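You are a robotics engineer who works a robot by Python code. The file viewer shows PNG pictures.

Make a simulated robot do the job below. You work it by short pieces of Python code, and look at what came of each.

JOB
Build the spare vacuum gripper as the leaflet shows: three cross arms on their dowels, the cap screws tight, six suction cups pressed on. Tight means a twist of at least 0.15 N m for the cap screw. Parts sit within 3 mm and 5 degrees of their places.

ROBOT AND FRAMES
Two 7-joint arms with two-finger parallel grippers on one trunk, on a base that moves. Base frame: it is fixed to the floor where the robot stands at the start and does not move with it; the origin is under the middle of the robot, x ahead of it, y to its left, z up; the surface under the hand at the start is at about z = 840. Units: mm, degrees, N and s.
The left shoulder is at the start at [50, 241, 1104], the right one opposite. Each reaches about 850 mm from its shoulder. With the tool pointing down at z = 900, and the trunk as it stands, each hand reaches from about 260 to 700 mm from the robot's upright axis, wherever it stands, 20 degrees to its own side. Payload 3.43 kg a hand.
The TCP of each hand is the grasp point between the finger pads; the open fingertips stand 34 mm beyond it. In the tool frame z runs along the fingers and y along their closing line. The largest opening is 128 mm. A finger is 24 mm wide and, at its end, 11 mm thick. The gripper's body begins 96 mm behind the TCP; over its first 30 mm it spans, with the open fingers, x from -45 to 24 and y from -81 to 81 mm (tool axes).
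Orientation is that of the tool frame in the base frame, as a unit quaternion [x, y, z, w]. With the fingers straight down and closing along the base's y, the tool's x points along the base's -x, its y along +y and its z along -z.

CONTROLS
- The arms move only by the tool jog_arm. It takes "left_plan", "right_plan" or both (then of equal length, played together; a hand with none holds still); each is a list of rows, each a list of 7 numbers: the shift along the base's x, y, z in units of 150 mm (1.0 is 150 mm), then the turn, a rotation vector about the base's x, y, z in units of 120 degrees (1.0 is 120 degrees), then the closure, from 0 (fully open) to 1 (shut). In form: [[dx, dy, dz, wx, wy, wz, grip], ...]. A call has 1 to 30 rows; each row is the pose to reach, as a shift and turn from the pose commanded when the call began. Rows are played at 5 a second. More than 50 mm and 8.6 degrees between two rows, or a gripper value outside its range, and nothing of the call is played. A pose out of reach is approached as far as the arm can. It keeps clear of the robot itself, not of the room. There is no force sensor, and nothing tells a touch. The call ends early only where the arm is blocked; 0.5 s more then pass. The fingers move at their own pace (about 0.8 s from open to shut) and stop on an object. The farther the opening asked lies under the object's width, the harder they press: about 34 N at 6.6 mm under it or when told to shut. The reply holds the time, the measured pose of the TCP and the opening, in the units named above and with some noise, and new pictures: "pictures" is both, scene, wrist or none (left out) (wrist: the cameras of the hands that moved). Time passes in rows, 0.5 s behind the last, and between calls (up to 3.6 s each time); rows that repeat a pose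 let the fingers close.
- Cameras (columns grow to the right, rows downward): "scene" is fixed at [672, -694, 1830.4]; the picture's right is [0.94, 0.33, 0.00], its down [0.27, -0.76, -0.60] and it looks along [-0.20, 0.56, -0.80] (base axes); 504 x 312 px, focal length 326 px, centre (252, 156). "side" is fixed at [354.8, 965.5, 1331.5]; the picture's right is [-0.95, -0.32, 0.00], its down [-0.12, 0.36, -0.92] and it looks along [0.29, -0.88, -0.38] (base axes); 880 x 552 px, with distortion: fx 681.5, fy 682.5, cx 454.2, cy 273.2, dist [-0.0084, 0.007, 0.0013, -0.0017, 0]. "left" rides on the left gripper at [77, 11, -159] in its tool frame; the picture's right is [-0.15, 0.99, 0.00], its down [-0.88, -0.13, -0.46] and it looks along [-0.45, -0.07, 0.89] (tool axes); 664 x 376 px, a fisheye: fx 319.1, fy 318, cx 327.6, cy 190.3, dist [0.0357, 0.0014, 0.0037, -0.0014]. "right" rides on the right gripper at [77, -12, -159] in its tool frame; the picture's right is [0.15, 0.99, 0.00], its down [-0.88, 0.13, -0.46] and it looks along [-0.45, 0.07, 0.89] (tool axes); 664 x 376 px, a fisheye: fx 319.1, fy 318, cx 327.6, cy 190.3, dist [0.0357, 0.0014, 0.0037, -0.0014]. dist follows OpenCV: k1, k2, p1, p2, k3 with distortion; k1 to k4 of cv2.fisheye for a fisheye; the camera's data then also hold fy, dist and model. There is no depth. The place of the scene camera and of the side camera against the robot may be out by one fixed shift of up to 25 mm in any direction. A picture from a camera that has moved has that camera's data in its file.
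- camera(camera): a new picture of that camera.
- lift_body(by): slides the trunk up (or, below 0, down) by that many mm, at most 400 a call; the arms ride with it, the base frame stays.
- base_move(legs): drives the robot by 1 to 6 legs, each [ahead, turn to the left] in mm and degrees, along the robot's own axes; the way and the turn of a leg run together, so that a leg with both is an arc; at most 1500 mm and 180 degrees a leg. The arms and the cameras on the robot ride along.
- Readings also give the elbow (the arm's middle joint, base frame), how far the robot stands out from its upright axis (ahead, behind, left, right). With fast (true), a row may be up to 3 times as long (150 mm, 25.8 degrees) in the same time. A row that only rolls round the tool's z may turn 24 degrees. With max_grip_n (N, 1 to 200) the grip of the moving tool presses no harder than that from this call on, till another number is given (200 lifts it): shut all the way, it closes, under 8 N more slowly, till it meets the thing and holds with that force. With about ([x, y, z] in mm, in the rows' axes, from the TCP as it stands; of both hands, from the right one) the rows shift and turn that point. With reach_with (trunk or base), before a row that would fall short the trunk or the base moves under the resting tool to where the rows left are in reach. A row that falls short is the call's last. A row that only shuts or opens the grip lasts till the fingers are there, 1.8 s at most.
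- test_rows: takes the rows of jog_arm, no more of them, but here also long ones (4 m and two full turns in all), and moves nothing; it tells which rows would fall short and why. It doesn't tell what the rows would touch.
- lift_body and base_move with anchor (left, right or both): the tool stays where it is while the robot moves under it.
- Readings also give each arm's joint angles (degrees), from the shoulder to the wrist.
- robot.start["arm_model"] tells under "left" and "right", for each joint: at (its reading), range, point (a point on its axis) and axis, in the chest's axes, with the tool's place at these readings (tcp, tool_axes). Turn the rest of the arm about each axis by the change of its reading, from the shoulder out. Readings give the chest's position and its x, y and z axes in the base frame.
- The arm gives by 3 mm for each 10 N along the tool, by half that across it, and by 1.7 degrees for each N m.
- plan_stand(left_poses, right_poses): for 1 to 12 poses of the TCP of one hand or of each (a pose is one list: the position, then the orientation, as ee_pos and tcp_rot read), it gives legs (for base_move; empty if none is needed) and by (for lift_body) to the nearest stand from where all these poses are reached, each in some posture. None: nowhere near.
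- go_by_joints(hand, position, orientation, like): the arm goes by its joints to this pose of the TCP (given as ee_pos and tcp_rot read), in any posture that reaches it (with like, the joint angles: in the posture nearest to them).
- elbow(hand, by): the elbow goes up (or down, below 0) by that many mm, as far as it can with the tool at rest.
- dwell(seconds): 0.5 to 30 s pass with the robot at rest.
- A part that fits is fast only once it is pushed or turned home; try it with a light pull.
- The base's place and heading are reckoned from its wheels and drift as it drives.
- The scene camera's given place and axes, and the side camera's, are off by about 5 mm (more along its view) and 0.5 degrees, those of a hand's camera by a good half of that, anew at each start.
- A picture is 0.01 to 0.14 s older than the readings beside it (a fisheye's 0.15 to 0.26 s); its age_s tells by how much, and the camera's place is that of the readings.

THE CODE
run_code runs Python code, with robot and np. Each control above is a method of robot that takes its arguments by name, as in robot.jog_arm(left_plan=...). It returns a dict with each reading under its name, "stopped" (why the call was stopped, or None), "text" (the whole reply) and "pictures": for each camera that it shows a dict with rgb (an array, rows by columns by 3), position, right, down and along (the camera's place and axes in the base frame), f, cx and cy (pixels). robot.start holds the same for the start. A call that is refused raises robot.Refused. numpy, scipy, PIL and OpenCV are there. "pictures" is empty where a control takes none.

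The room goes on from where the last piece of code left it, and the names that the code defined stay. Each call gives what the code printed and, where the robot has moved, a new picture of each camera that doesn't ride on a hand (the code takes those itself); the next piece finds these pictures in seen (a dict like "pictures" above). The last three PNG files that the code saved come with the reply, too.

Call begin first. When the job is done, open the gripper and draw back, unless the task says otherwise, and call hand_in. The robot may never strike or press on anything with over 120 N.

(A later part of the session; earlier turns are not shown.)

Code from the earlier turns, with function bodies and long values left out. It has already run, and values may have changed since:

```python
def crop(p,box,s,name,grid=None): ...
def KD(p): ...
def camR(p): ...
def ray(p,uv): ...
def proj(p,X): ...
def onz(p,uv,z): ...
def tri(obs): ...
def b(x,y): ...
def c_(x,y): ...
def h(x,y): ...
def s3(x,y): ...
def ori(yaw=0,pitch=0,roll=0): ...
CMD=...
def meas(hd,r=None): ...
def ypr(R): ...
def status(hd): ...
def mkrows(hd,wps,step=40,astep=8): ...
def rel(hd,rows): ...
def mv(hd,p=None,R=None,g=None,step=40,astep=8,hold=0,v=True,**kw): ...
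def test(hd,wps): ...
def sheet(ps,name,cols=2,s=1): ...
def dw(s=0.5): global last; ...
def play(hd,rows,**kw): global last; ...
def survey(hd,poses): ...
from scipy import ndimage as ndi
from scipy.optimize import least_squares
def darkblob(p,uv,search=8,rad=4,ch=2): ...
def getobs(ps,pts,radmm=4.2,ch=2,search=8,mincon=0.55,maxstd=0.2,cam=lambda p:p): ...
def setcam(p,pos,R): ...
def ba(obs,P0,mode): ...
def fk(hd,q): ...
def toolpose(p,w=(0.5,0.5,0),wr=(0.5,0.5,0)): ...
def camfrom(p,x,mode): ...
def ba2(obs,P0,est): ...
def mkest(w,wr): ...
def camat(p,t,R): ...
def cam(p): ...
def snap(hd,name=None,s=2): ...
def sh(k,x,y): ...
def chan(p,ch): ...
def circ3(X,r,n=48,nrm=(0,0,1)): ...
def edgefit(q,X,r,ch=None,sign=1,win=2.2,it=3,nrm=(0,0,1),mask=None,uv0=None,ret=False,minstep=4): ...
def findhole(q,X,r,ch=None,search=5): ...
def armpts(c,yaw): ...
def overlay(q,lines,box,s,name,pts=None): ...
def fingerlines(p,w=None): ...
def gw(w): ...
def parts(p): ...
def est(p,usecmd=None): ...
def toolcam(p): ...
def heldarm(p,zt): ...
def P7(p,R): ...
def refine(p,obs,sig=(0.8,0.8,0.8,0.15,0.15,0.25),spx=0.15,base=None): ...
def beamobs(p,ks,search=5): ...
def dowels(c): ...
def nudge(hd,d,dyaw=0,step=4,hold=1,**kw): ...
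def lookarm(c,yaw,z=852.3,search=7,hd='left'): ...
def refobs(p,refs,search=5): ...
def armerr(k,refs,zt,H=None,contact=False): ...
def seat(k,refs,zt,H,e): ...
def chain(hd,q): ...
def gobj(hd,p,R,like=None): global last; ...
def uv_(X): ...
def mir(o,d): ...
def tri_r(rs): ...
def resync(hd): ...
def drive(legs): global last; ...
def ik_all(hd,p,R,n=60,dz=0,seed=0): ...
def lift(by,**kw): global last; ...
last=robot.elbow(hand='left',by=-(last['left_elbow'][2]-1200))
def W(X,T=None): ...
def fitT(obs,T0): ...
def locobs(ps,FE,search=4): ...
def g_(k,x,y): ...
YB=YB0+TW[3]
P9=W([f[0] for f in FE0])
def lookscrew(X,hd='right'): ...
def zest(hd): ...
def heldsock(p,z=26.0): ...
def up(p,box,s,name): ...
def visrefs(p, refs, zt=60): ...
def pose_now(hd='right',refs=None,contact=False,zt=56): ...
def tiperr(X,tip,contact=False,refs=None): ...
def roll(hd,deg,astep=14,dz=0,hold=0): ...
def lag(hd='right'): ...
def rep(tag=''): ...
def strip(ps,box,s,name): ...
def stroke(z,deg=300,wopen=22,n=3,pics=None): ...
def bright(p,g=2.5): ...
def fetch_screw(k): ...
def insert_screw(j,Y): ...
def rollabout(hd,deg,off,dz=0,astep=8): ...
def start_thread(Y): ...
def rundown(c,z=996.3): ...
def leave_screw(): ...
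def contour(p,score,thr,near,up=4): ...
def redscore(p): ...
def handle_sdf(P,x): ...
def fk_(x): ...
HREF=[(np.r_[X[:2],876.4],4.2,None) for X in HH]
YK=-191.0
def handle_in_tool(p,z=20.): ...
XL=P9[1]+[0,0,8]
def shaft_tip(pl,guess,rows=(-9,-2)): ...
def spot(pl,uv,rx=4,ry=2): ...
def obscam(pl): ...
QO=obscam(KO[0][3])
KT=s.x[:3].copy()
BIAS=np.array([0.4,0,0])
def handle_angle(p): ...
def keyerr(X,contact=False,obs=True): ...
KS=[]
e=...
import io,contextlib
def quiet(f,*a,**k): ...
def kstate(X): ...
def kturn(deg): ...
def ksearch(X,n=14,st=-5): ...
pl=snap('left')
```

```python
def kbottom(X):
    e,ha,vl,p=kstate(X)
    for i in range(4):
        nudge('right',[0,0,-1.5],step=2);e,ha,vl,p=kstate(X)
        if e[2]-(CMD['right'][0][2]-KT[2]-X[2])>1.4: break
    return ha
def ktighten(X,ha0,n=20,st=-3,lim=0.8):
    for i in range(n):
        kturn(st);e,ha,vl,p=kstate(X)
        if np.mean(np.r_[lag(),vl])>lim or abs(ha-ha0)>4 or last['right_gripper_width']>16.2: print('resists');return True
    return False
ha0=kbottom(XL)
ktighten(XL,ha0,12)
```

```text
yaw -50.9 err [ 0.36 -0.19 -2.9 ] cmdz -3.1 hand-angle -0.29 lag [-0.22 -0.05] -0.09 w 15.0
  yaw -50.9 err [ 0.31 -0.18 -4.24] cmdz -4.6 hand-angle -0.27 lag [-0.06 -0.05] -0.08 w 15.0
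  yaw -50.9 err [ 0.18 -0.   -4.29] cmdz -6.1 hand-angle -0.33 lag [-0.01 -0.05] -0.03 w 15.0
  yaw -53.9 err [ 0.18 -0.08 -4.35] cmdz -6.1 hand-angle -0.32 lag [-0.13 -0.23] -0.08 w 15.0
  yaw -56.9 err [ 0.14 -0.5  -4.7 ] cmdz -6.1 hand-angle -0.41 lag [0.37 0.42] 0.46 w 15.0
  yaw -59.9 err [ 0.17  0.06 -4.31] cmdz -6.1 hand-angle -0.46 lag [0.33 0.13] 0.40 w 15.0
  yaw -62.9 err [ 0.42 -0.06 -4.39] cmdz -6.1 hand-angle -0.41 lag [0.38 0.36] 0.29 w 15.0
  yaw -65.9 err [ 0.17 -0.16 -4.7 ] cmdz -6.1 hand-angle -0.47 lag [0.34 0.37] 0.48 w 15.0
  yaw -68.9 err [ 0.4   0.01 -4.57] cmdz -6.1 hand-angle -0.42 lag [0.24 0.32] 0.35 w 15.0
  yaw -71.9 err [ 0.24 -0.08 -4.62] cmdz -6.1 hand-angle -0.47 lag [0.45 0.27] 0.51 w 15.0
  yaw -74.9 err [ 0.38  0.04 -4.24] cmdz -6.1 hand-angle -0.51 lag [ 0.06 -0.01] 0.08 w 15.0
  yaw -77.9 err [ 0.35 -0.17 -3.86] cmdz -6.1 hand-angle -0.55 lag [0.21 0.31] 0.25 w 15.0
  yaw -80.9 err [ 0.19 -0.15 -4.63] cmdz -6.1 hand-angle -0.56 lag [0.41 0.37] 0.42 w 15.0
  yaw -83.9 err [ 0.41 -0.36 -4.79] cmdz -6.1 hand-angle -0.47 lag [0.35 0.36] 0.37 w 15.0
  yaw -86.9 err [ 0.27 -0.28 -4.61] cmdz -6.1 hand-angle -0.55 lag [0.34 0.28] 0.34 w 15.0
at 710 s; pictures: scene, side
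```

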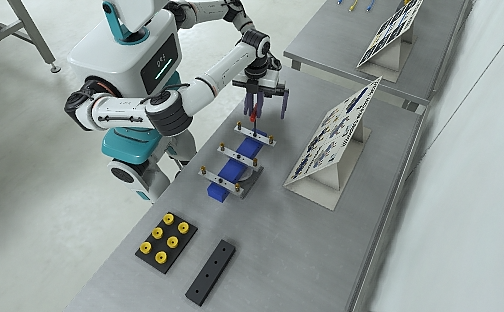

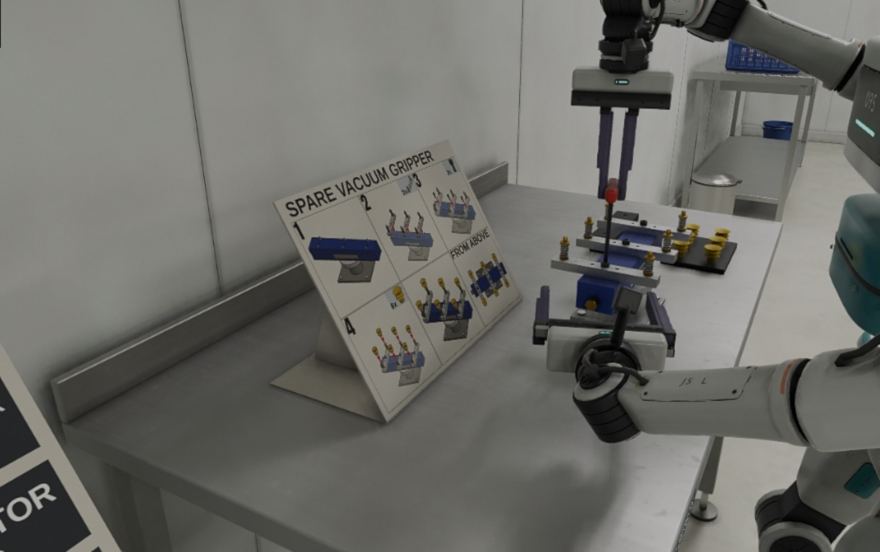

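```python
ktighten(XL,ha0,20,-4)
```

```text
yaw -90.9 err [ 0.21 -0.3  -4.81] cmdz -6.1 hand-angle -0.66 lag [0.36 0.55] 0.43 w 15.0
  yaw -94.9 err [ 0.31 -0.33 -4.77] cmdz -6.1 hand-angle -0.65 lag [0.26 0.26] 0.29 w 15.0
  yaw -98.9 err [ 0.42 -0.34 -4.72] cmdz -6.1 hand-angle -0.65 lag [0.56 0.6 ] 0.58 w 15.0
  yaw -102.9 err [ 0.28 -0.37 -4.71] cmdz -6.1 hand-angle -0.57 lag [0.51 0.54] 0.55 w 15.0
  yaw -106.9 err [-0.08 -0.59 -5.62] cmdz -6.1 hand-angle -0.52 lag [0.6  0.62] 0.49 w 15.0
  yaw -110.9 err [ 0.32 -0.41 -4.67] cmdz -6.1 hand-angle -0.54 lag [0.7  0.77] 0.70 w 15.0
  yaw -114.9 err [ 0.32 -0.39 -4.61] cmdz -6.1 hand-angle -0.62 lag [0.45 0.29] 0.41 w 15.0
  yaw -118.9 err [-0.24 -0.47 -6.03] cmdz -6.1 hand-angle -0.56 lag [0.6  0.63] 0.81 w 15.0
  yaw -122.9 err [ 0.21 -0.42 -4.68] cmdz -6.1 hand-angle -0.60 lag [0.37 0.36] 0.41 w 15.0
  yaw -126.9 err [ 0.08 -0.3  -4.58] cmdz -6.1 hand-angle -0.62 lag [0.57 0.62] 0.62 w 15.0
  yaw -130.9 err [-0.45 -0.66 -5.71] cmdz -6.1 hand-angle -0.76 lag [0.63 0.68] 0.58 w 15.0
  yaw -134.9 err [-0.29 -0.66 -5.09] cmdz -6.1 hand-angle -0.72 lag [0.68 0.67] 0.48 w 15.0
  yaw -138.9 err [-0.4  -0.56 -5.58] cmdz -6.1 hand-angle -0.80 lag [0.79 0.71] 0.82 w 15.0
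  yaw -142.9 err [-0.24 -0.49 -5.29] cmdz -6.1 hand-angle -0.82 lag [1.17 1.05] 1.27 w 15.0
resists
at 725 s; pictures: scene, side
```

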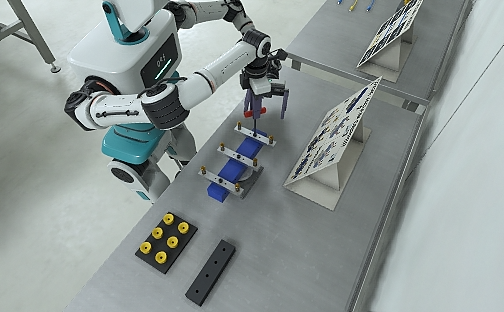

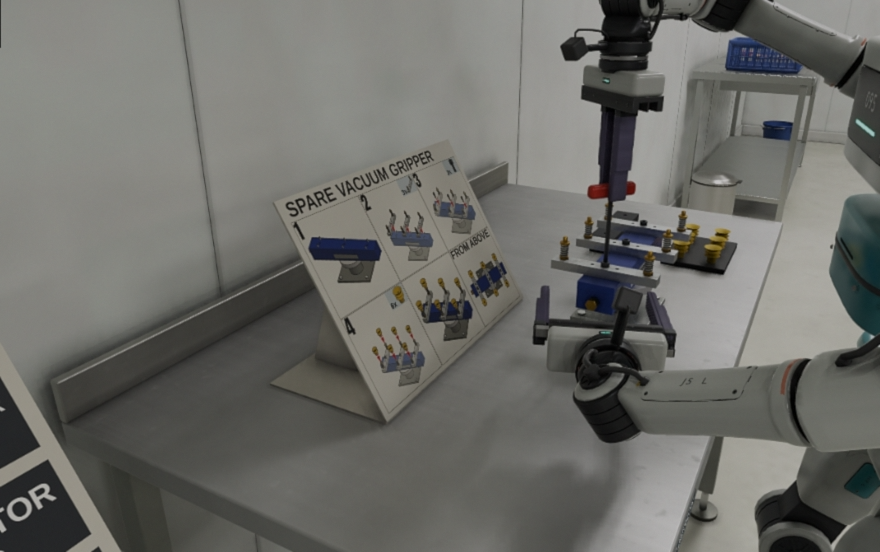

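```python
for i in range(2):
    kturn(-1.0);e,ha,vl,p=kstate(XL)
    if lag().mean()>1.6: break
```

```text
yaw -143.9 err [-0.27 -0.5  -4.84] cmdz -6.1 hand-angle -0.86 lag [0.83 0.86] 0.78 w 15.0
  yaw -144.9 err [-0.2  -0.54 -4.92] cmdz -6.1 hand-angle -0.83 lag [0.63 0.77] 0.74 w 15.0
at 727 s; pictures: scene, side
```

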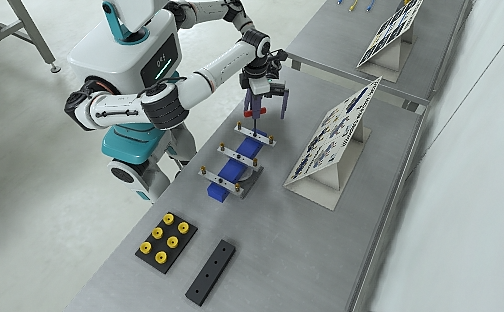

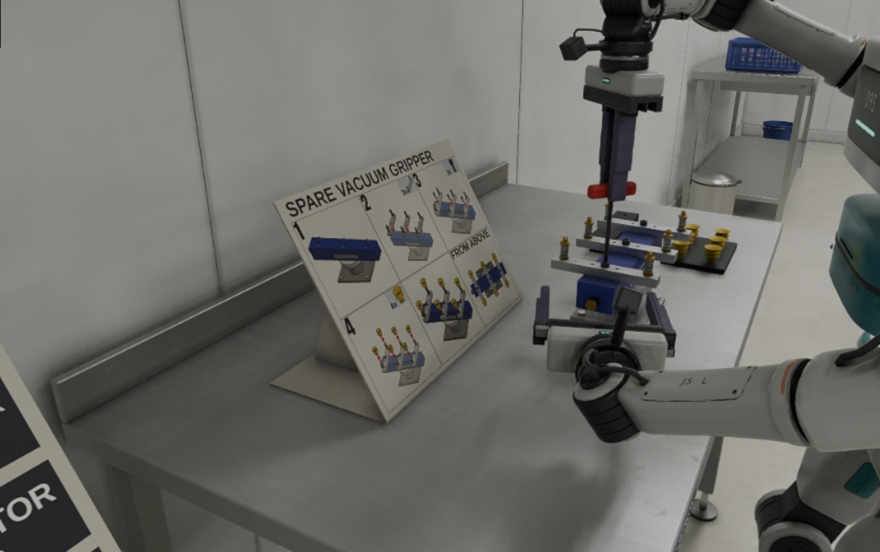

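```python
for i in range(3):
    kturn(-4);e,ha,vl,p=kstate(XL)
    if lag().mean()>1.5: break
def kout(X):
    kturn(1.5);kstate(X)
    nudge('right',[0,0,5],step=1.5);kstate(X)
    nudge('right',[0,0,9],step=2);kstate(X)
kout(XL)
pl=snap('left');crop(pl,(315,70,365,120),10,'a.png',10)
```

```text
yaw -148.9 err [-0.13 -0.35 -4.62] cmdz -6.1 hand-angle -0.82 lag [1.08 1.04] 1.02 w 15.0
  yaw -152.9 err [ 0.05 -0.3  -4.38] cmdz -6.1 hand-angle -0.81 lag [1.   1.01] 0.94 w 15.0
  yaw -156.9 err [-0.06 -0.55 -4.78] cmdz -6.1 hand-angle -0.85 lag [1.14 1.  ] 1.18 w 15.0
  yaw -155.4 err [ 0.04 -0.2  -4.23] cmdz -6.1 hand-angle -0.75 lag [0.32 0.2 ] 0.26 w 15.0
  yaw -155.4 err [-0.1  -0.49 -4.82] cmdz -1.1 hand-angle -0.80 lag [0.35 0.34] 0.35 w 15.0
  yaw -155.4 err [ 0.4  -1.62  7.19] cmdz 7.9 hand-angle -0.61 lag [0.18 0.09] 0.07 w 15.0
at 735 s; pictures: scene, side, a.png
```

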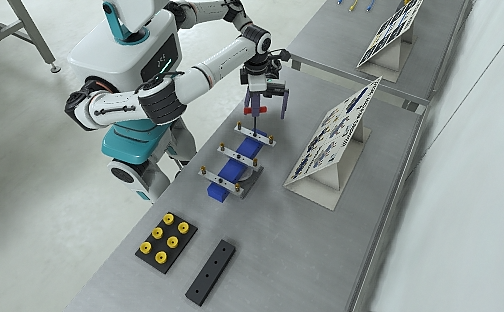

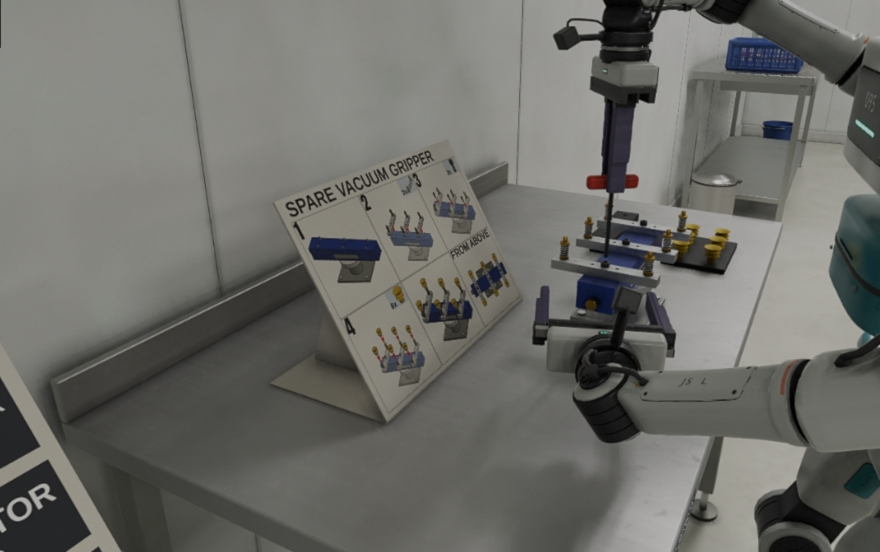

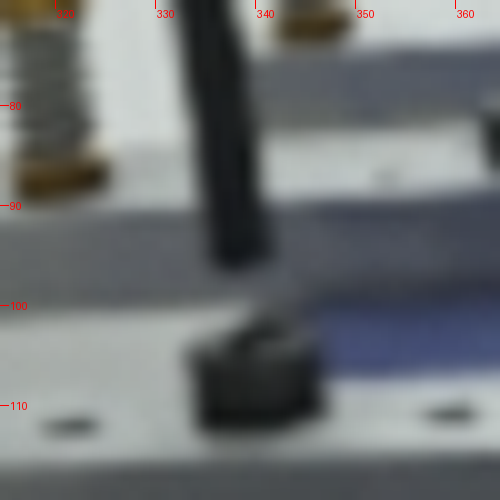

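```python
def tipcal(yaws):
    global KT,QO,BIAS
    KO=[]
    for y in yaws:
        cur=ypr(CMD['right'][1])[0]; cur=cur if cur<50 else cur-360
        if abs(y-cur)>0.5: assert roll('right',y-cur,hold=1)
        dw(0.6);p,t,R=quiet(pose_now,'right',None,False,34);pl=snap('left');Q=quiet(obscam,pl);KO.append((t,R,Q,shaft_tip(pl,proj(Q,t+R.apply(KT)+BIAS)[0])))
    s=least_squares(lambda x:np.concatenate([proj(Q,t+R.apply(x[:3])+[x[3],0,0])[0]-uv for t,R,Q,uv in KO]),[0,0,135,0]);print('tip',s.x,'res',s.fun)
    KT=s.x[:3].copy();BIAS=np.array([s.x[3],0,0]);QO=KO[-1][2]
mv('right',(XL[0]+.8,XL[1],1118),hold=1,v=False)
tipcal((-191,-150,-101,-55,YB))
def kapproach(X):
    global QO
    assert mv('right',X-ori(YB).apply(KT)+[0.5,0,14],ori(YB),step=25,hold=1,v=False);dw(0.6)
    QO=quiet(obscam,snap('left'))
    p,pl,e=keyerr(X)
    nudge('right',[-e[0]*.9,-e[1]*.9,-(e[2]-3.5)],step=4);p,pl,e=keyerr(X)
    for i in range(4):
        if np.hypot(e[0],e[1])<0.55: break
        nudge('right',[-e[0]*.6,-e[1]*.6,0]);p,pl,e=keyerr(X)
    return pl,e
XM=P9[4]+[0,0,8]
pl,e=kapproach(XM)
crop(pl,(348,55,388,95),14,'a.png',10)
```

```text
tip [  0.53  -0.36 134.77   0.59] res [-0.12 -0.46  0.05  0.12  0.13 -0.02 -0.    0.37 -0.06 -0.01]
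  ref not found [ 443.36 -112.81  960.13]
  refine [-0.18 -0.67  0.33  0.04 -0.05  0.09] res px [-0.04  0.02  0.13  0.06 -0.18 -0.1   0.12 -0.02 -0.04  0.05]
  key err [ 1.34 -0.93 13.9 ] hand-angle -0.63 observer px diff [ 0.65 -0.05]
  refine [ 0.06 -0.49  0.3   0.08 -0.1   0.01] res px [-0.08 -0.02  0.12  0.16 -0.14 -0.19  0.07 -0.02  0.03  0.09]
  key err [-0.4   0.18  3.61] hand-angle -0.64 observer px diff [0.48 0.2 ]
at 749 s; pictures: scene, side, a.png
```

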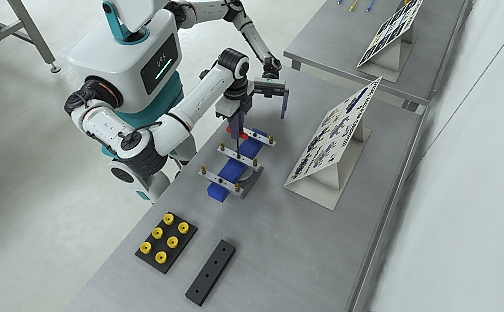

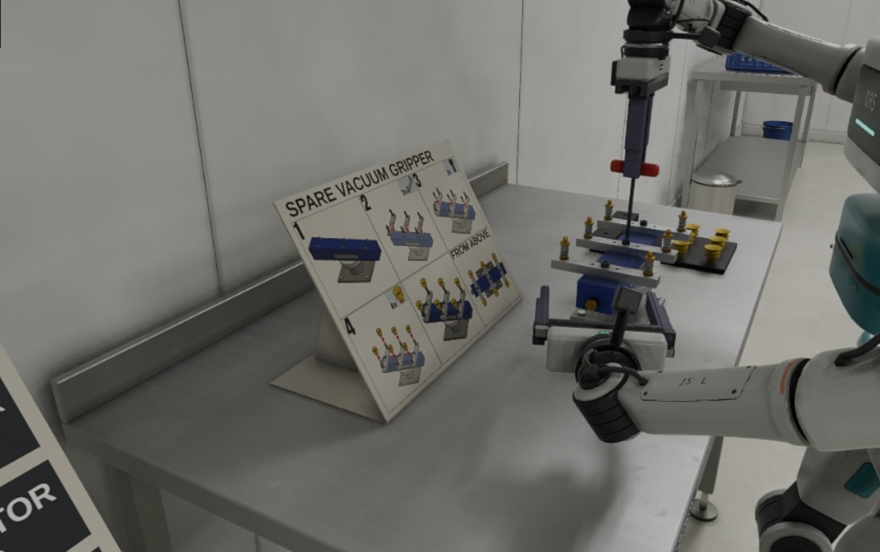

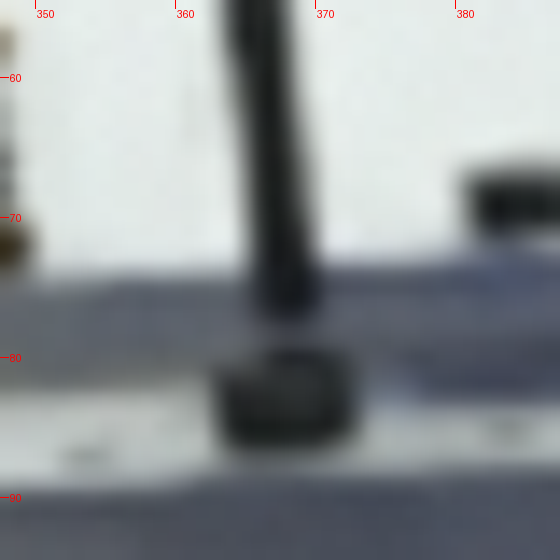

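```python
def kengage(X,dxy):
    nudge('right',[dxy[0],dxy[1],-2.5],step=2);e,_,_,_=kstate(X)
    for i in range(3):
        nudge('right',[0,0,-1.5 if i else -2],step=2);e,_,_,_=kstate(X)
        if e[2]-(CMD['right'][0][2]-KT[2]-X[2])>2.0: break
    if e[2]<-2.3: print('in at once');return True
    return ksearch(X)
ok=kengage(XM,(0.5,0))
if ok: ha0=kbottom(XM)
pl=snap('left');crop(pl,(348,55,388,95),12,'a.png',10)
```

```text
yaw -10.9 err [ 0.04 -0.63  1.97] cmdz 1.1 hand-angle -0.60 lag [0.11 0.09] 0.03 w 15.0
  yaw -10.9 err [ 0.38 -0.6  -0.31] cmdz -0.9 hand-angle -0.60 lag [0.02 0.09] 0.08 w 15.0
  yaw -10.9 err [ 1.06 -0.52 -1.18] cmdz -2.4 hand-angle -0.58 lag [-0.04 -0.02] 0.04 w 15.0
  yaw -10.9 err [ 1.05 -0.47 -1.21] cmdz -3.9 hand-angle -0.55 lag [0.05 0.09] 0.07 w 15.0
  yaw -10.9 err [ 1.05 -0.41 -1.16] cmdz -3.9 hand-angle -0.51 lag [0.05 0.09] 0.07 w 15.0
  yaw -15.9 err [ 1.09 -0.57 -1.12] cmdz -3.9 hand-angle -0.49 lag [-0.18 -0.11] -0.08 w 15.0
  yaw -20.9 err [ 1.1  -0.59 -1.15] cmdz -3.9 hand-angle -0.47 lag [0.16 0.14] 0.28 w 15.0
  yaw -25.9 err [ 1.1  -0.5  -1.04] cmdz -3.9 hand-angle -0.51 lag [ 0.12 -0.  ] 0.09 w 15.0
  yaw -30.9 err [ 1.   -0.59 -0.98] cmdz -3.9 hand-angle -0.42 lag [0.08 0.03] 0.12 w 15.0
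  yaw -35.9 err [ 0.88 -0.49 -0.96] cmdz -3.9 hand-angle -0.47 lag [-0.14 -0.23] -0.11 w 15.0
  yaw -40.9 err [ 0.78 -0.62 -1.05] cmdz -3.9 hand-angle -0.43 lag [-0.03  0.02] 0.13 w 15.0
  yaw -45.9 err [ 0.69 -0.59 -1.03] cmdz -3.9 hand-angle -0.36 lag [-0.22 -0.02] -0.10 w 15.0
  yaw -50.9 err [ 0.7  -0.46 -2.39] cmdz -3.9 hand-angle -0.34 lag [-0.19 -0.2 ] -0.18 w 15.0
dropped
  yaw -50.9 err [ 0.74 -0.39 -2.53] cmdz -3.9 hand-angle -0.37 lag [-0.19 -0.2 ] -0.17 w 15.0
  yaw -50.9 err [ 0.64 -0.56 -4.34] cmdz -5.4 hand-angle -0.31 lag [-0.22 -0.2 ] -0.19 w 15.0
  yaw -50.9 err [ 0.68 -0.51 -4.51] cmdz -6.9 hand-angle -0.28 lag [-0.37 -0.2 ] -0.23 w 15.0
at 766 s; pictures: scene, side, a.png
```

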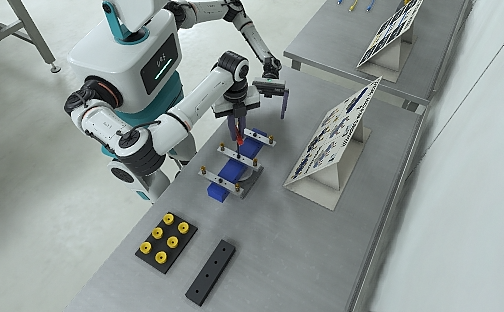

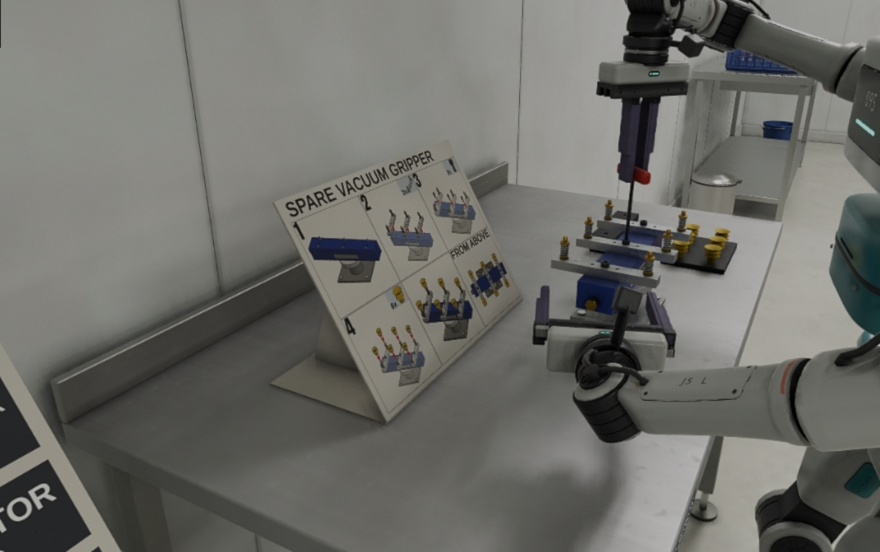

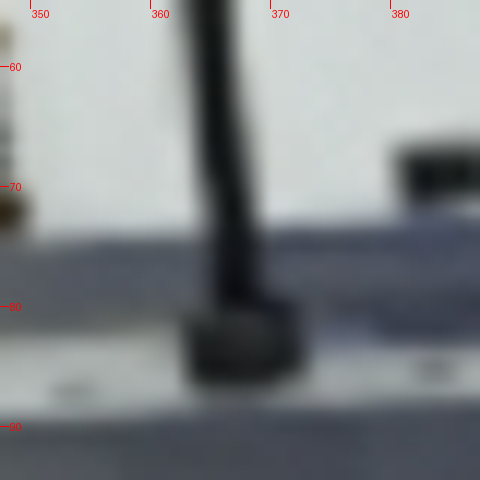

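```python
def ktighten(X,ha0,n=40,st=-5,lim=0.95):
    hist=[]
    for i in range(n):
        kturn(st);e,ha,vl,p=kstate(X);hist.append(np.mean(np.r_[lag(),vl]))
        if e[2]>-2.8: print('key rose');return False
        if (len(hist)>=3 and np.mean(hist[-3:])>lim) or hist[-1]>1.6 or abs(ha-ha0)>4 or last['right_gripper_width']>16.2: print('resists',np.round(hist[-3:],2));return True
    return False
ok=ktighten(XM,ha0,30)
```

```text
yaw -55.9 err [ 0.6  -0.46 -4.7 ] cmdz -6.9 hand-angle -0.38 lag [0.18 0.34] 0.25 w 15.0
  yaw -60.9 err [ 0.56 -0.43 -4.42] cmdz -6.9 hand-angle -0.34 lag [0.18 0.11] 0.23 w 15.0
  yaw -65.9 err [ 0.66 -0.4  -4.61] cmdz -6.9 hand-angle -0.36 lag [0.27 0.37] 0.36 w 15.0
  yaw -70.9 err [ 0.38 -0.41 -3.63] cmdz -6.9 hand-angle -0.34 lag [0.33 0.41] 0.39 w 15.0
  yaw -75.9 err [ 0.35 -0.29 -3.73] cmdz -6.9 hand-angle -0.29 lag [0.36 0.42] 0.33 w 15.0
  yaw -80.9 err [ 0.5  -0.28 -3.96] cmdz -6.9 hand-angle -0.28 lag [0.26 0.37] 0.29 w 15.0
  yaw -85.9 err [ 0.32 -0.1  -3.99] cmdz -6.9 hand-angle -0.41 lag [0.38 0.34] 0.35 w 15.0
  yaw -90.9 err [ 0.58 -0.07 -4.24] cmdz -6.9 hand-angle -0.50 lag [0.47 0.39] 0.61 w 15.0
  yaw -95.9 err [ 0.42 -0.12 -3.49] cmdz -6.9 hand-angle -0.62 lag [0.37 0.36] 0.44 w 15.0
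  yaw -100.9 err [ 0.31 -0.28 -4.42] cmdz -6.9 hand-angle -0.56 lag [0.45 0.49] 0.49 w 15.0
  yaw -105.9 err [ 0.45 -0.24 -4.28] cmdz -6.9 hand-angle -0.50 lag [0.43 0.51] 0.47 w 15.0
  yaw -110.9 err [ 0.54  0.01 -4.03] cmdz -6.9 hand-angle -0.52 lag [0.49 0.51] 0.52 w 15.0
  yaw -115.9 err [ 0.64 -0.16 -4.13] cmdz -6.9 hand-angle -0.62 lag [0.27 0.3 ] 0.30 w 15.0
  yaw -120.9 err [ 0.59  0.09 -4.07] cmdz -6.9 hand-angle -0.59 lag [0.84 0.72] 0.77 w 15.0
  yaw -125.9 err [ 0.62  0.02 -3.77] cmdz -6.9 hand-angle -0.62 lag [0.81 0.9 ] 0.82 w 15.0
  yaw -130.9 err [ 0.59 -0.01 -4.03] cmdz -6.9 hand-angle -0.66 lag [0.63 0.68] 0.57 w 15.0
  yaw -135.9 err [ 0.74  0.05 -4.08] cmdz -6.9 hand-angle -0.62 lag [0.38 0.39] 0.41 w 15.0
  yaw -140.9 err [ 0.88  0.17 -3.65] cmdz -6.9 hand-angle -0.70 lag [0.83 0.76] 0.80 w 15.0
  yaw -145.9 err [ 1.1   0.09 -3.37] cmdz -6.9 hand-angle -0.78 lag [0.65 0.68] 0.74 w 15.0
  yaw -150.9 err [ 0.81  0.13 -4.16] cmdz -6.9 hand-angle -0.68 lag [1.1  1.15] 1.03 w 15.0
  yaw -155.9 err [ 0.83  0.28 -4.15] cmdz -6.9 hand-angle -0.73 lag [0.98 0.95] 0.93 w 15.0
  yaw -160.9 err [ 1.02  0.24 -4.64] cmdz -6.9 hand-angle -0.83 lag [1.09 1.05] 1.15 w 15.0
resists [1.09 0.95 1.1 ]
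at 794 s; pictures: scene, side
```

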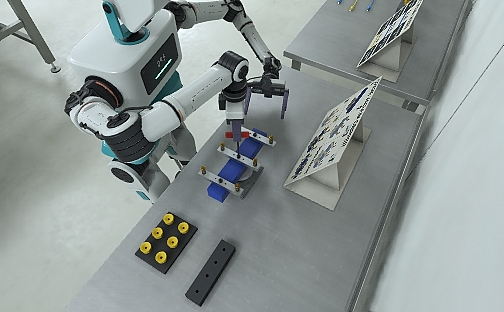

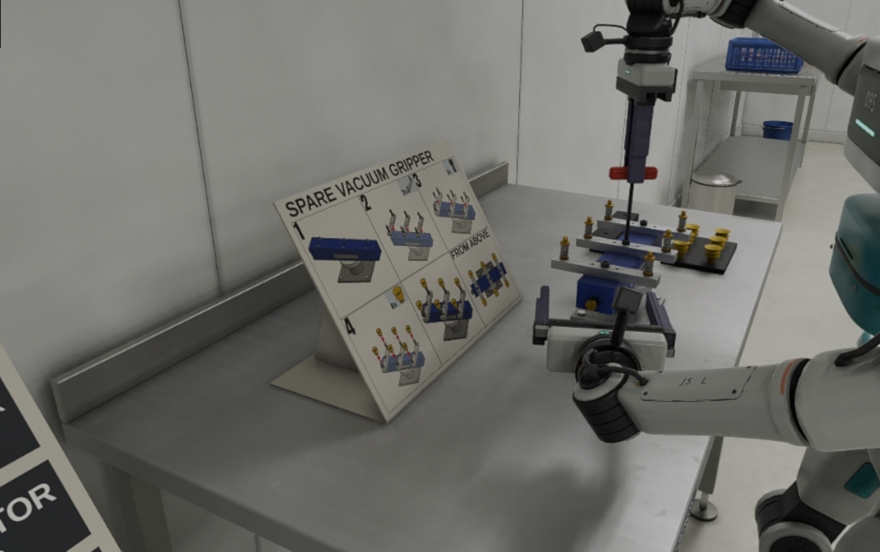

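```python
kout(XM)
assert mv('right',(XM[0]+.8,XM[1],1120),hold=1,v=False)
assert mv('right',(XL[0]+.8,XL[1],1118),hold=1,v=False,step=25)
tipcal((-191,-150,-101,-55,YB))
XR=P9[7]+[0,0,8]
pl,e=kapproach(XR)
crop(pl,(366,42,402,78),14,'a.png',10)
```

```text
yaw -159.4 err [ 1.05  0.15 -4.54] cmdz -6.9 hand-angle -0.81 lag [0.22 0.36] 0.26 w 15.0
  yaw -159.4 err [ 1.02  0.12 -4.42] cmdz -1.9 hand-angle -0.76 lag [0.28 0.22] 0.24 w 15.0
  yaw -159.4 err [1.71 0.35 8.7 ] cmdz 7.1 hand-angle -0.59 lag [-0.05 -0.  ] 0.04 w 15.0
tip [  0.23  -0.42 135.15   0.56] res [ 0.18  0.24 -0.18  0.14 -0.07 -0.43  0.14  0.15 -0.06 -0.1 ]
  ref not found [ 422.71 -221.28  960.13]
  refine [ 0.14 -0.9  -0.23 -0.03 -0.02  0.03] res px [-0.05  0.18  0.11 -0.01 -0.   -0.21 -0.09 -0.07  0.01  0.14]
  key err [ 0.01 -1.43 14.57] hand-angle -0.07 observer px diff [ 0.42 -0.8 ]
  refine [ 0.41 -0.28  0.08  0.04 -0.03  0.02] res px [-0.01  0.11  0.05  0.01  0.03 -0.14 -0.08 -0.08  0.    0.12]
  key err [0.74 0.   3.49] hand-angle -0.11 observer px diff [ 0.45 -0.8 ]
  refine [ 0.42 -0.47  0.26  0.07 -0.07  0.04] res px [-0.08  0.09  0.14  0.08  0.04 -0.16 -0.09 -0.13 -0.01  0.14]
  key err [ 0.73 -0.12  3.72] hand-angle -0.12 observer px diff [ 0.51 -0.65]
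  refine [ 0.03 -0.95 -0.36  0.08 -0.05  0.02] res px [ 0.04  0.14  0.12  0.02 -0.2  -0.16 -0.07 -0.09  0.09  0.1 ]
  key err [0.   0.31 2.88] hand-angle -0.09 observer px diff [ 0.39 -1.1 ]
at 816 s; pictures: scene, side, a.png
```

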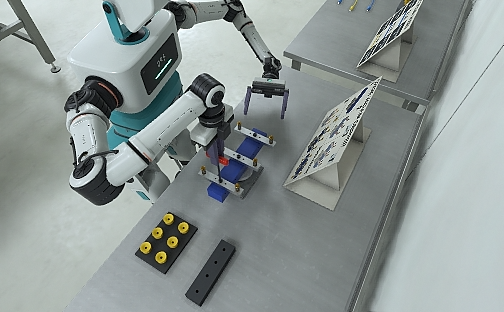

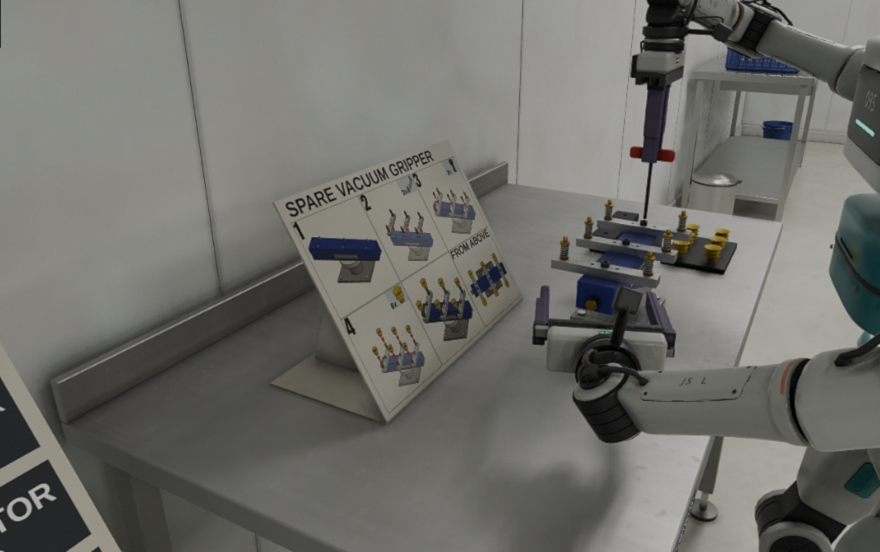

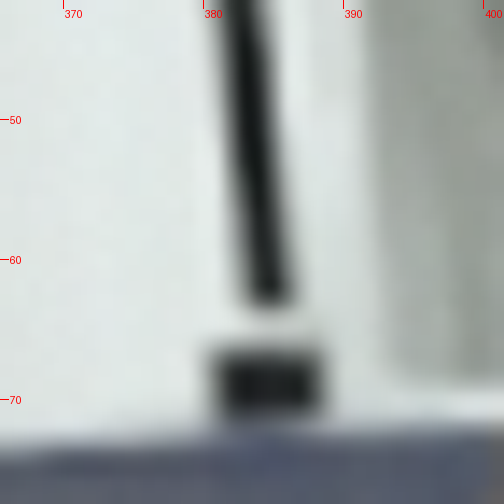

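```python
ok=kengage(XR,(0.3,-0.1))
if ok:
    ha0=kbottom(XR)
    ok=ktighten(XR,ha0,32)
print(ok)
pl=snap('left');crop(pl,(366,42,402,78),12,'a.png',10)
```

```text
yaw -10.9 err [-0.03  0.15  0.95] cmdz 0.4 hand-angle -0.11 lag [-0.13 -0.03] -0.08 w 15.0
  yaw -10.9 err [ 1.09 -0.37 -1.05] cmdz -1.6 hand-angle -0.14 lag [-0.11 -0.03] -0.12 w 15.0
  yaw -10.9 err [ 1.18 -0.12 -1.65] cmdz -3.1 hand-angle -0.13 lag [-0.09 -0.14] -0.13 w 15.0
  yaw -10.9 err [ 1.2  -0.16 -1.77] cmdz -4.6 hand-angle -0.16 lag [-0.18 -0.14] -0.09 w 15.0
  yaw -10.9 err [ 1.22 -0.14 -1.79] cmdz -4.6 hand-angle -0.10 lag [-0.18 -0.14] -0.08 w 15.0
  yaw -15.9 err [ 1.21 -0.13 -1.76] cmdz -4.6 hand-angle -0.01 lag [0.12 0.14] 0.14 w 15.0
  yaw -20.9 err [ 1.36 -0.16 -2.08] cmdz -4.6 hand-angle -0.09 lag [-0.06 -0.21] -0.06 w 15.0
  yaw -25.9 err [ 1.02 -0.07 -1.69] cmdz -4.6 hand-angle -0.02 lag [0.16 0.11] 0.16 w 15.0
  yaw -30.9 err [ 0.87 -0.16 -1.44] cmdz -4.6 hand-angle -0.01 lag [0.2  0.03] 0.07 w 15.0
  yaw -35.9 err [ 1.1  -0.15 -1.9 ] cmdz -4.6 hand-angle 0.08 lag [0.07 0.13] 0.09 w 15.0
  yaw -40.9 err [ 1.09 -0.1  -2.11] cmdz -4.6 hand-angle 0.19 lag [-0.22 -0.23] -0.14 w 15.0
  yaw -45.9 err [ 0.98 -0.14 -1.95] cmdz -4.6 hand-angle 0.16 lag [0.16 0.08] 0.17 w 15.0
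  yaw -50.9 err [ 0.94 -0.11 -3.97] cmdz -4.6 hand-angle 0.16 lag [0.11 0.05] 0.15 w 15.0
dropped
  yaw -50.9 err [ 0.94 -0.1  -4.09] cmdz -4.6 hand-angle 0.12 lag [0.11 0.05] 0.14 w 15.0
  yaw -50.9 err [ 1.03 -0.09 -5.44] cmdz -6.1 hand-angle 0.20 lag [0.19 0.05] 0.16 w 15.0
  yaw -50.9 err [ 0.98 -0.07 -5.51] cmdz -7.6 hand-angle 0.19 lag [0.07 0.05] 0.11 w 15.0
  yaw -55.9 err [ 0.81  0.01 -5.45] cmdz -7.6 hand-angle 0.06 lag [0.15 0.18] 0.23 w 15.0
  yaw -60.9 err [ 0.82 -0.07 -5.5 ] cmdz -7.6 hand-angle 0.02 lag [0.15 0.21] 0.29 w 15.0
  yaw -65.9 err [ 0.9  -0.04 -5.74] cmdz -7.6 hand-angle 0.02 lag [0.17 0.12] 0.33 w 15.0
  yaw -70.9 err [ 0.87  0.03 -5.63] cmdz -7.6 hand-angle 0.02 lag [0.4  0.25] 0.47 w 15.0
  yaw -75.9 err [ 0.81  0.   -5.71] cmdz -7.6 hand-angle -0.04 lag [0.11 0.1 ] 0.30 w 15.0
  yaw -80.9 err [ 0.67 -0.02 -5.34] cmdz -7.6 hand-angle -0.08 lag [0.45 0.53] 0.59 w 15.0
  yaw -85.9 err [ 0.81  0.07 -5.85] cmdz -7.6 hand-angle -0.09 lag [0.55 0.5 ] 0.63 w 15.0
  yaw -90.9 err [ 0.68  0.23 -5.5 ] cmdz -7.6 hand-angle -0.18 lag [0.49 0.55] 0.57 w 15.0
  yaw -95.9 err [ 0.54  0.28 -5.24] cmdz -7.6 hand-angle -0.30 lag [0.43 0.36] 0.46 w 15.0
  yaw -100.9 err [ 0.69  0.31 -5.44] cmdz -7.6 hand-angle -0.28 lag [0.52 0.58] 0.60 w 15.0
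  yaw -105.9 err [ 0.72  0.41 -4.93] cmdz -7.6 hand-angle -0.37 lag [0.64 0.6 ] 0.65 w 15.0
  yaw -110.9 err [ 0.67  0.36 -5.07] cmdz -7.6 hand-angle -0.56 lag [0.67 0.67] 0.69 w 15.0
  yaw -115.9 err [ 0.56  0.44 -5.23] cmdz -7.6 hand-angle -0.68 lag [0.49 0.56] 0.52 w 15.0
  yaw -120.9 err [ 0.48  0.44 -5.22] cmdz -7.6 hand-angle -0.87 lag [0.56 0.62] 0.78 w 15.0
  yaw -125.9 err [ 0.69  0.56 -5.03] cmdz -7.6 hand-angle -0.97 lag [0.75 0.75] 0.91 w 15.0
  yaw -130.9 err [ 0.49  0.61 -5.19] cmdz -7.6 hand-angle -0.95 lag [0.52 0.68] 0.75 w 15.0
  yaw -135.9 err [ 0.54  0.59 -5.2 ] cmdz -7.6 hand-angle -0.93 lag [0.73 0.54] 0.84 w 15.0
  yaw -140.9 err [ 0.57  0.64 -5.18] cmdz -7.6 hand-angle -1.06 lag [0.84 0.86] 0.89 w 15.0
  yaw -145.9 err [ 0.66  0.66 -5.28] cmdz -7.6 hand-angle -1.10 lag [0.83 0.79] 0.92 w 15.0
  yaw -150.9 err [ 0.63  0.61 -4.88] cmdz -7.6 hand-angle -1.12 lag [0.95 0.9 ] 1.05 w 15.0
  yaw -155.9 err [ 0.43  0.9  -5.58] cmdz -7.6 hand-angle -1.00 lag [1.07 1.06] 1.02 w 15.0
resists [0.85 0.97 1.05]
True
at 860 s; pictures: scene, side, a.png
```

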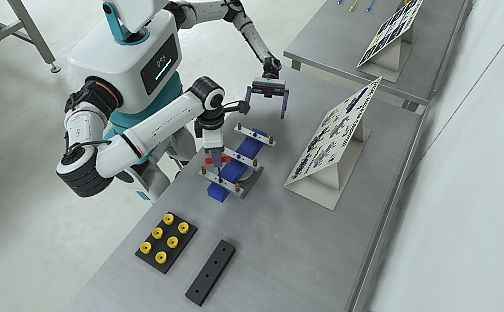

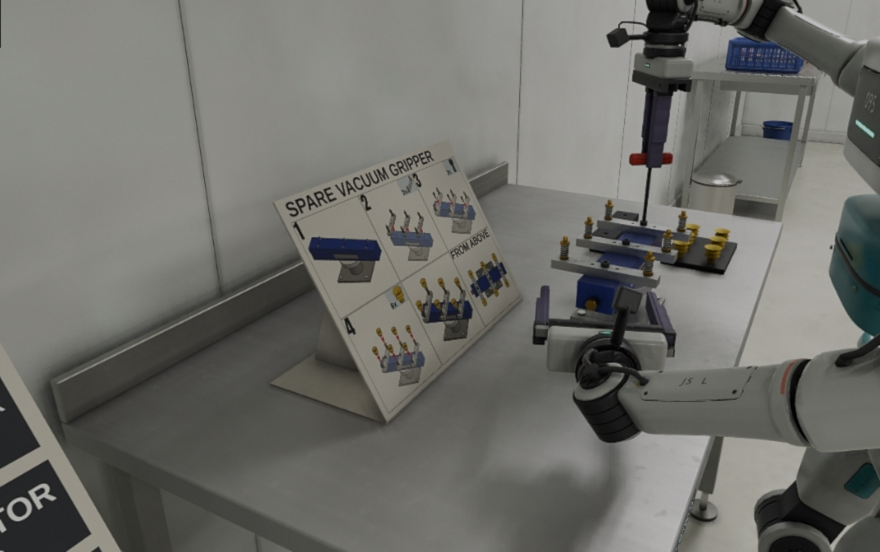

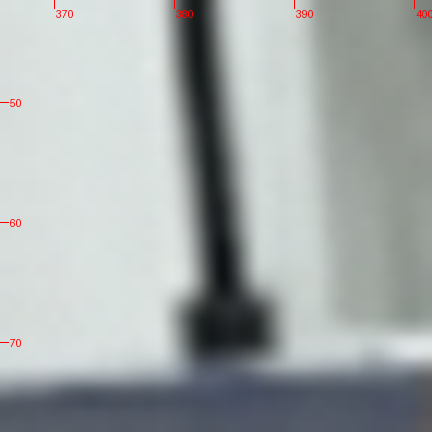

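```python
kout(XR)
assert mv('right',(XR[0]+.8,XR[1],1120),hold=1,v=False)
assert mv('right',(XL[0]+.8,XL[1],1118),hold=1,v=False,step=25)
tipcal((YB,-55,-101,-150,-191))
assert mv('right',(XL[0],XL[1],1160),v=False)
assert mv('right',(430,-250,1160),ori(YK),v=False)
assert mv('right',(450,-450,1110),ori(YK),v=False)
KHOLE=np.array([454.8,-532.9,876.4])
assert mv('right',KHOLE-ori(YK).apply(KT)+[0,0,50],ori(YK),v=False,step=30)
assert mv('right',KHOLE-ori(YK).apply(KT)+[0,0,12],ori(YK),step=15,hold=1);dw(0.6)
p,q,e=tiperr(KHOLE,KT,False,HREF)
nudge('right',[-e[0]*.9,-e[1]*.9,-(e[2]-3.5)],step=4)
p,q,e=tiperr(KHOLE,KT,False,HREF)
ps_=snap('side');crop(ps_,(600,190,650,230),14,'a.png',10)
```

```text
yaw -154.4 err [ 0.23  0.85 -5.24] cmdz -7.6 hand-angle -0.95 lag [0.17 0.14] 0.03 w 15.0
  yaw -154.4 err [ 0.35  0.74 -5.03] cmdz -2.6 hand-angle -0.96 lag [0.21 0.25] 0.19 w 15.0
  yaw -154.4 err [0.98 1.93 6.07] cmdz 6.4 hand-angle -0.82 lag [0.23 0.25] 0.20 w 15.0
tip [ -0.09  -0.32 135.03   0.63] res [-0.07  0.28  0.03 -0.23  0.19  0.21 -0.23 -0.1   0.08 -0.16]
right t 885.4 pos [ 455.  -531.2 1023.7] ypr [169.09  -0.11  -0.01] err [0.17 2.03 0.27] [-0.01 -0.11  0.09] w 15.0 q [112.9, 71.6, -109.5, 78.7, -83.6, 93.6, 17.0] stop None
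  refine [-0.01  0.05 -0.24 -0.03  0.01 -0.16] res px [ 0.01 -0.08  0.05  0.09 -0.06 -0.01]
  tip err [ 0.23  1.47 11.96] tcp [ 454.9  -531.53 1023.39] ypr [168.97  -0.08   0.08]
  refine [-0.2   0.01 -0.31 -0.06  0.03 -0.21] res px [ 0.06 -0.1  -0.02  0.09 -0.03  0.01]
  tip err [-0.02 -1.52  3.98] tcp [ 454.65 -534.44 1015.41] ypr [168.91  -0.09   0.12]
at 887 s; pictures: scene, side, a.png
```

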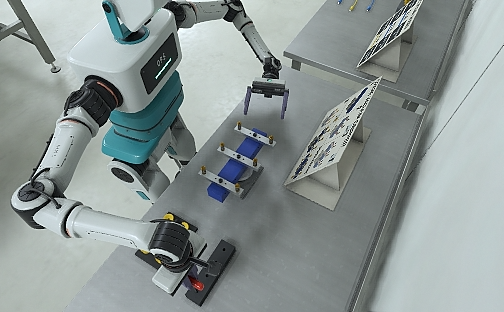

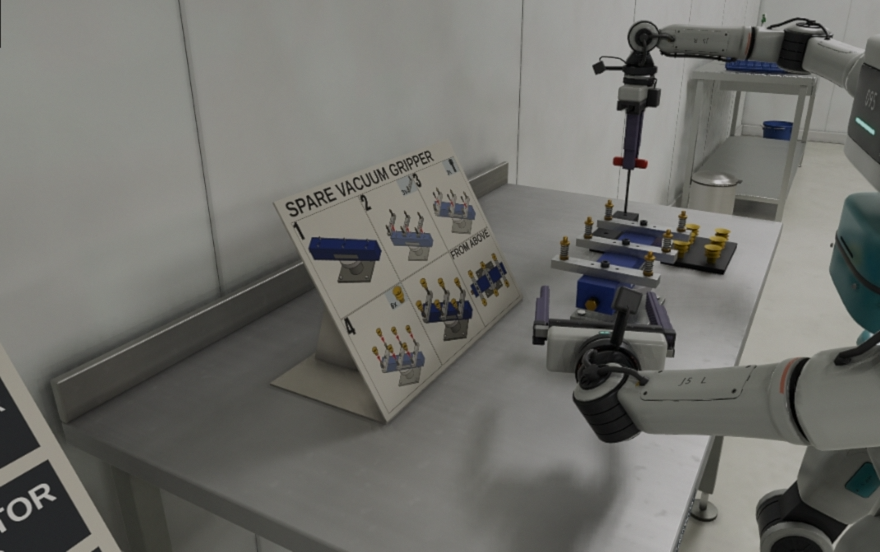

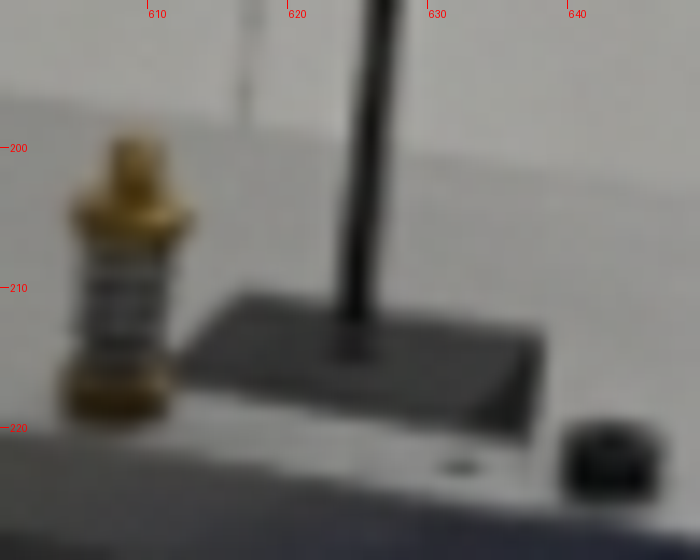

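```python
for i in range(5):
    if np.hypot(e[0],e[1])<0.5: break
    nudge('right',[-e[0]*.45,-e[1]*.45,-0.3]);p,q,e=quiet(tiperr,KHOLE,KT,False,HREF);print(e)
for dz in(-2,-2,-2,-4,-8,-8):
    nudge('right',[-e[0]*.25,-e[1]*.25,dz],step=2.5);p,q,e=quiet(tiperr,KHOLE,KT,True,HREF);cz=CMD['right'][0][2]-KT[2]-KHOLE[2];print(e,'cmdz %.1f'%cz)
    if e[2]-cz>1.8: print('blocked');break
```

```text
[-0.35 -0.7   2.71]
[-0.25 -0.63  2.62]
[ 0.83 -0.32  2.62]
[-0.52  0.01  2.29]
[-0.63  0.08  2.14]
[-0.42  0.    0.77] cmdz 0.0
[ 0.46  0.48 -2.06] cmdz -2.0
[ 0.64  0.39 -3.4 ] cmdz -4.0
[-0.36 -0.08 -7.94] cmdz -8.0
[  0.08  -0.37 -16.27] cmdz -16.0
[ -0.63  -0.   -24.1 ] cmdz -24.0
at 901 s; pictures: scene, side
```

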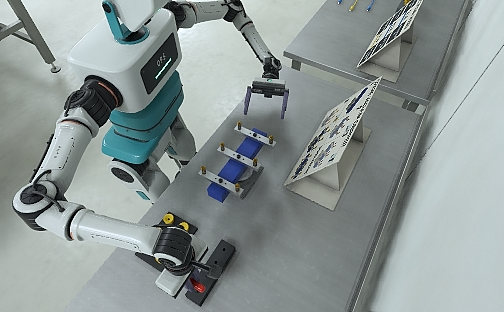

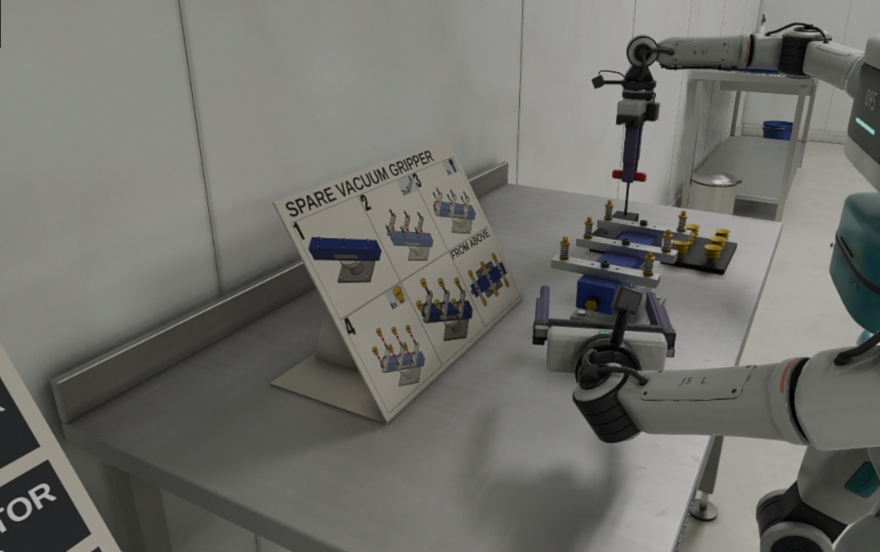

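```python
nudge('right',[0.1,0,979.6-CMD['right'][0][2]],step=2.5);p,q,e=quiet(tiperr,KHOLE,KT,True,HREF);print(e,zest('right'))
mv('right',g=gw(40),hold=3)
mv('right',CMD['right'][0]+[0,0,55],step=12,hold=1);dw(0.5)
pk=snap('right')
mv('right',(340,-400,1030),ori(-150),g=gw(70),v=False)
psC=survey('right',[((300,-400,990),ori(-100)),((300,-440,955),ori(-100)),((300,-370,955),ori(-100)),((330,-410,960),ori(-50)),((330,-410,955),ori(YB)),((290,-400,960),ori(YB)),((360,-410,925),ori(YB,0))][:6])
sheet([pk]+psC[:5],'a.png',2,1.3)
```

```text
[  0.39   0.17 -31.53] [981.55 980.   979.6 ]
right t 903.7 pos [ 455.4 -532.7  979. ] ypr [169.22  -0.35   0.08] err [ 0.48  0.56 -0.6 ] [-0.15 -0.33  0.22] w 40.1 q [107.7, 72.6, -110.4, 79.9, -84.4, 87.2, 17.1] stop None
right t 905.2 pos [ 454.8 -533.6 1036. ] ypr [169.22  -0.35   0.08] err [-0.12 -0.34  1.4 ] [-0.15 -0.33  0.22] w 40.1 q [116.5, 71.2, -112.0, 78.2, -82.7, 94.6, 16.6] stop None
right t 909.8 pos [ 300.4 -399.7  990.2] ypr [-100.3     0.23    0.1 ] err [0.4 0.3 0.2] [-0.25 -0.06 -0.3 ] w 69.9 q [112.4, 92.9, -105.1, 130.2, -86.4, 96.3, -42.1] stop None
     417 [  77.27  -10.38 -158.7 ] [  76.2   -10.84 -158.83] [-27.3    0.03  81.8 ]
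right t 911.5 pos [ 298.5 -441.6  955.1] ypr [-99.82  -0.     0.  ] err [-1.5 -1.6  0.1] [-0.   -0.    0.18] w 69.9 q [109.4, 97.8, -108.1, 125.6, -91.5, 92.5, -52.0] stop None
     418 [  74.81   -9.94 -159.8 ] [  76.67   -8.5  -159.7 ] [-27.15  -0.03  81.34]
right t 913.0 pos [ 300.8 -369.2  953.5] ypr [-99.82  -0.     0.  ] err [ 0.8  0.8 -1.5] [-0.   -0.    0.18] w 69.9 q [106.7, 89.2, -107.5, 133.2, -90.4, 89.3, -36.2] stop None
     419 [  75.84  -10.43 -157.8 ] [  74.95  -10.84 -159.3 ] [-27.09  -0.15  81.34]
right t 915.5 pos [ 331.8 -409.5  958.5] ypr [-49.9   -0.1   -0.05] err [ 1.8  0.5 -1.5] [0.05 0.1  0.1 ] w 69.9 q [103.8, 88.8, -103.7, 123.5, -89.6, 90.0, -95.5] stop None
     420 [  75.72  -11.52 -157.9 ] [  76.81  -13.23 -159.25] [-27.03  -0.02  81.46]
right t 917.6 pos [ 330.6 -410.8  954.8] ypr [-10.91  -0.01   0.11] err [ 0.6 -0.8 -0.2] [ 0.11 -0.01 -0.03] w 69.9 q [101.0, 88.8, -101.5, 123.4, -90.0, 89.4, -134.6] stop None
     421 [  75.29  -12.53 -159.3 ] [  76.05  -11.58 -159.51] [-26.97   0.05  81.64]
right t 919.3 pos [ 291.  -401.3  960.4] ypr [-10.91  -0.01   0.11] err [ 1.  -1.3  0.4] [ 0.11 -0.01 -0.03] w 69.9 q [100.8, 95.2, -99.6, 132.0, -89.8, 91.6, -132.2] stop None
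     422 [  74.88  -12.56 -160.4 ] [  76.13  -11.19 -160.01] [-27.08   0.09  81.52]
at 919 s; pictures: scene, side, a.png
```

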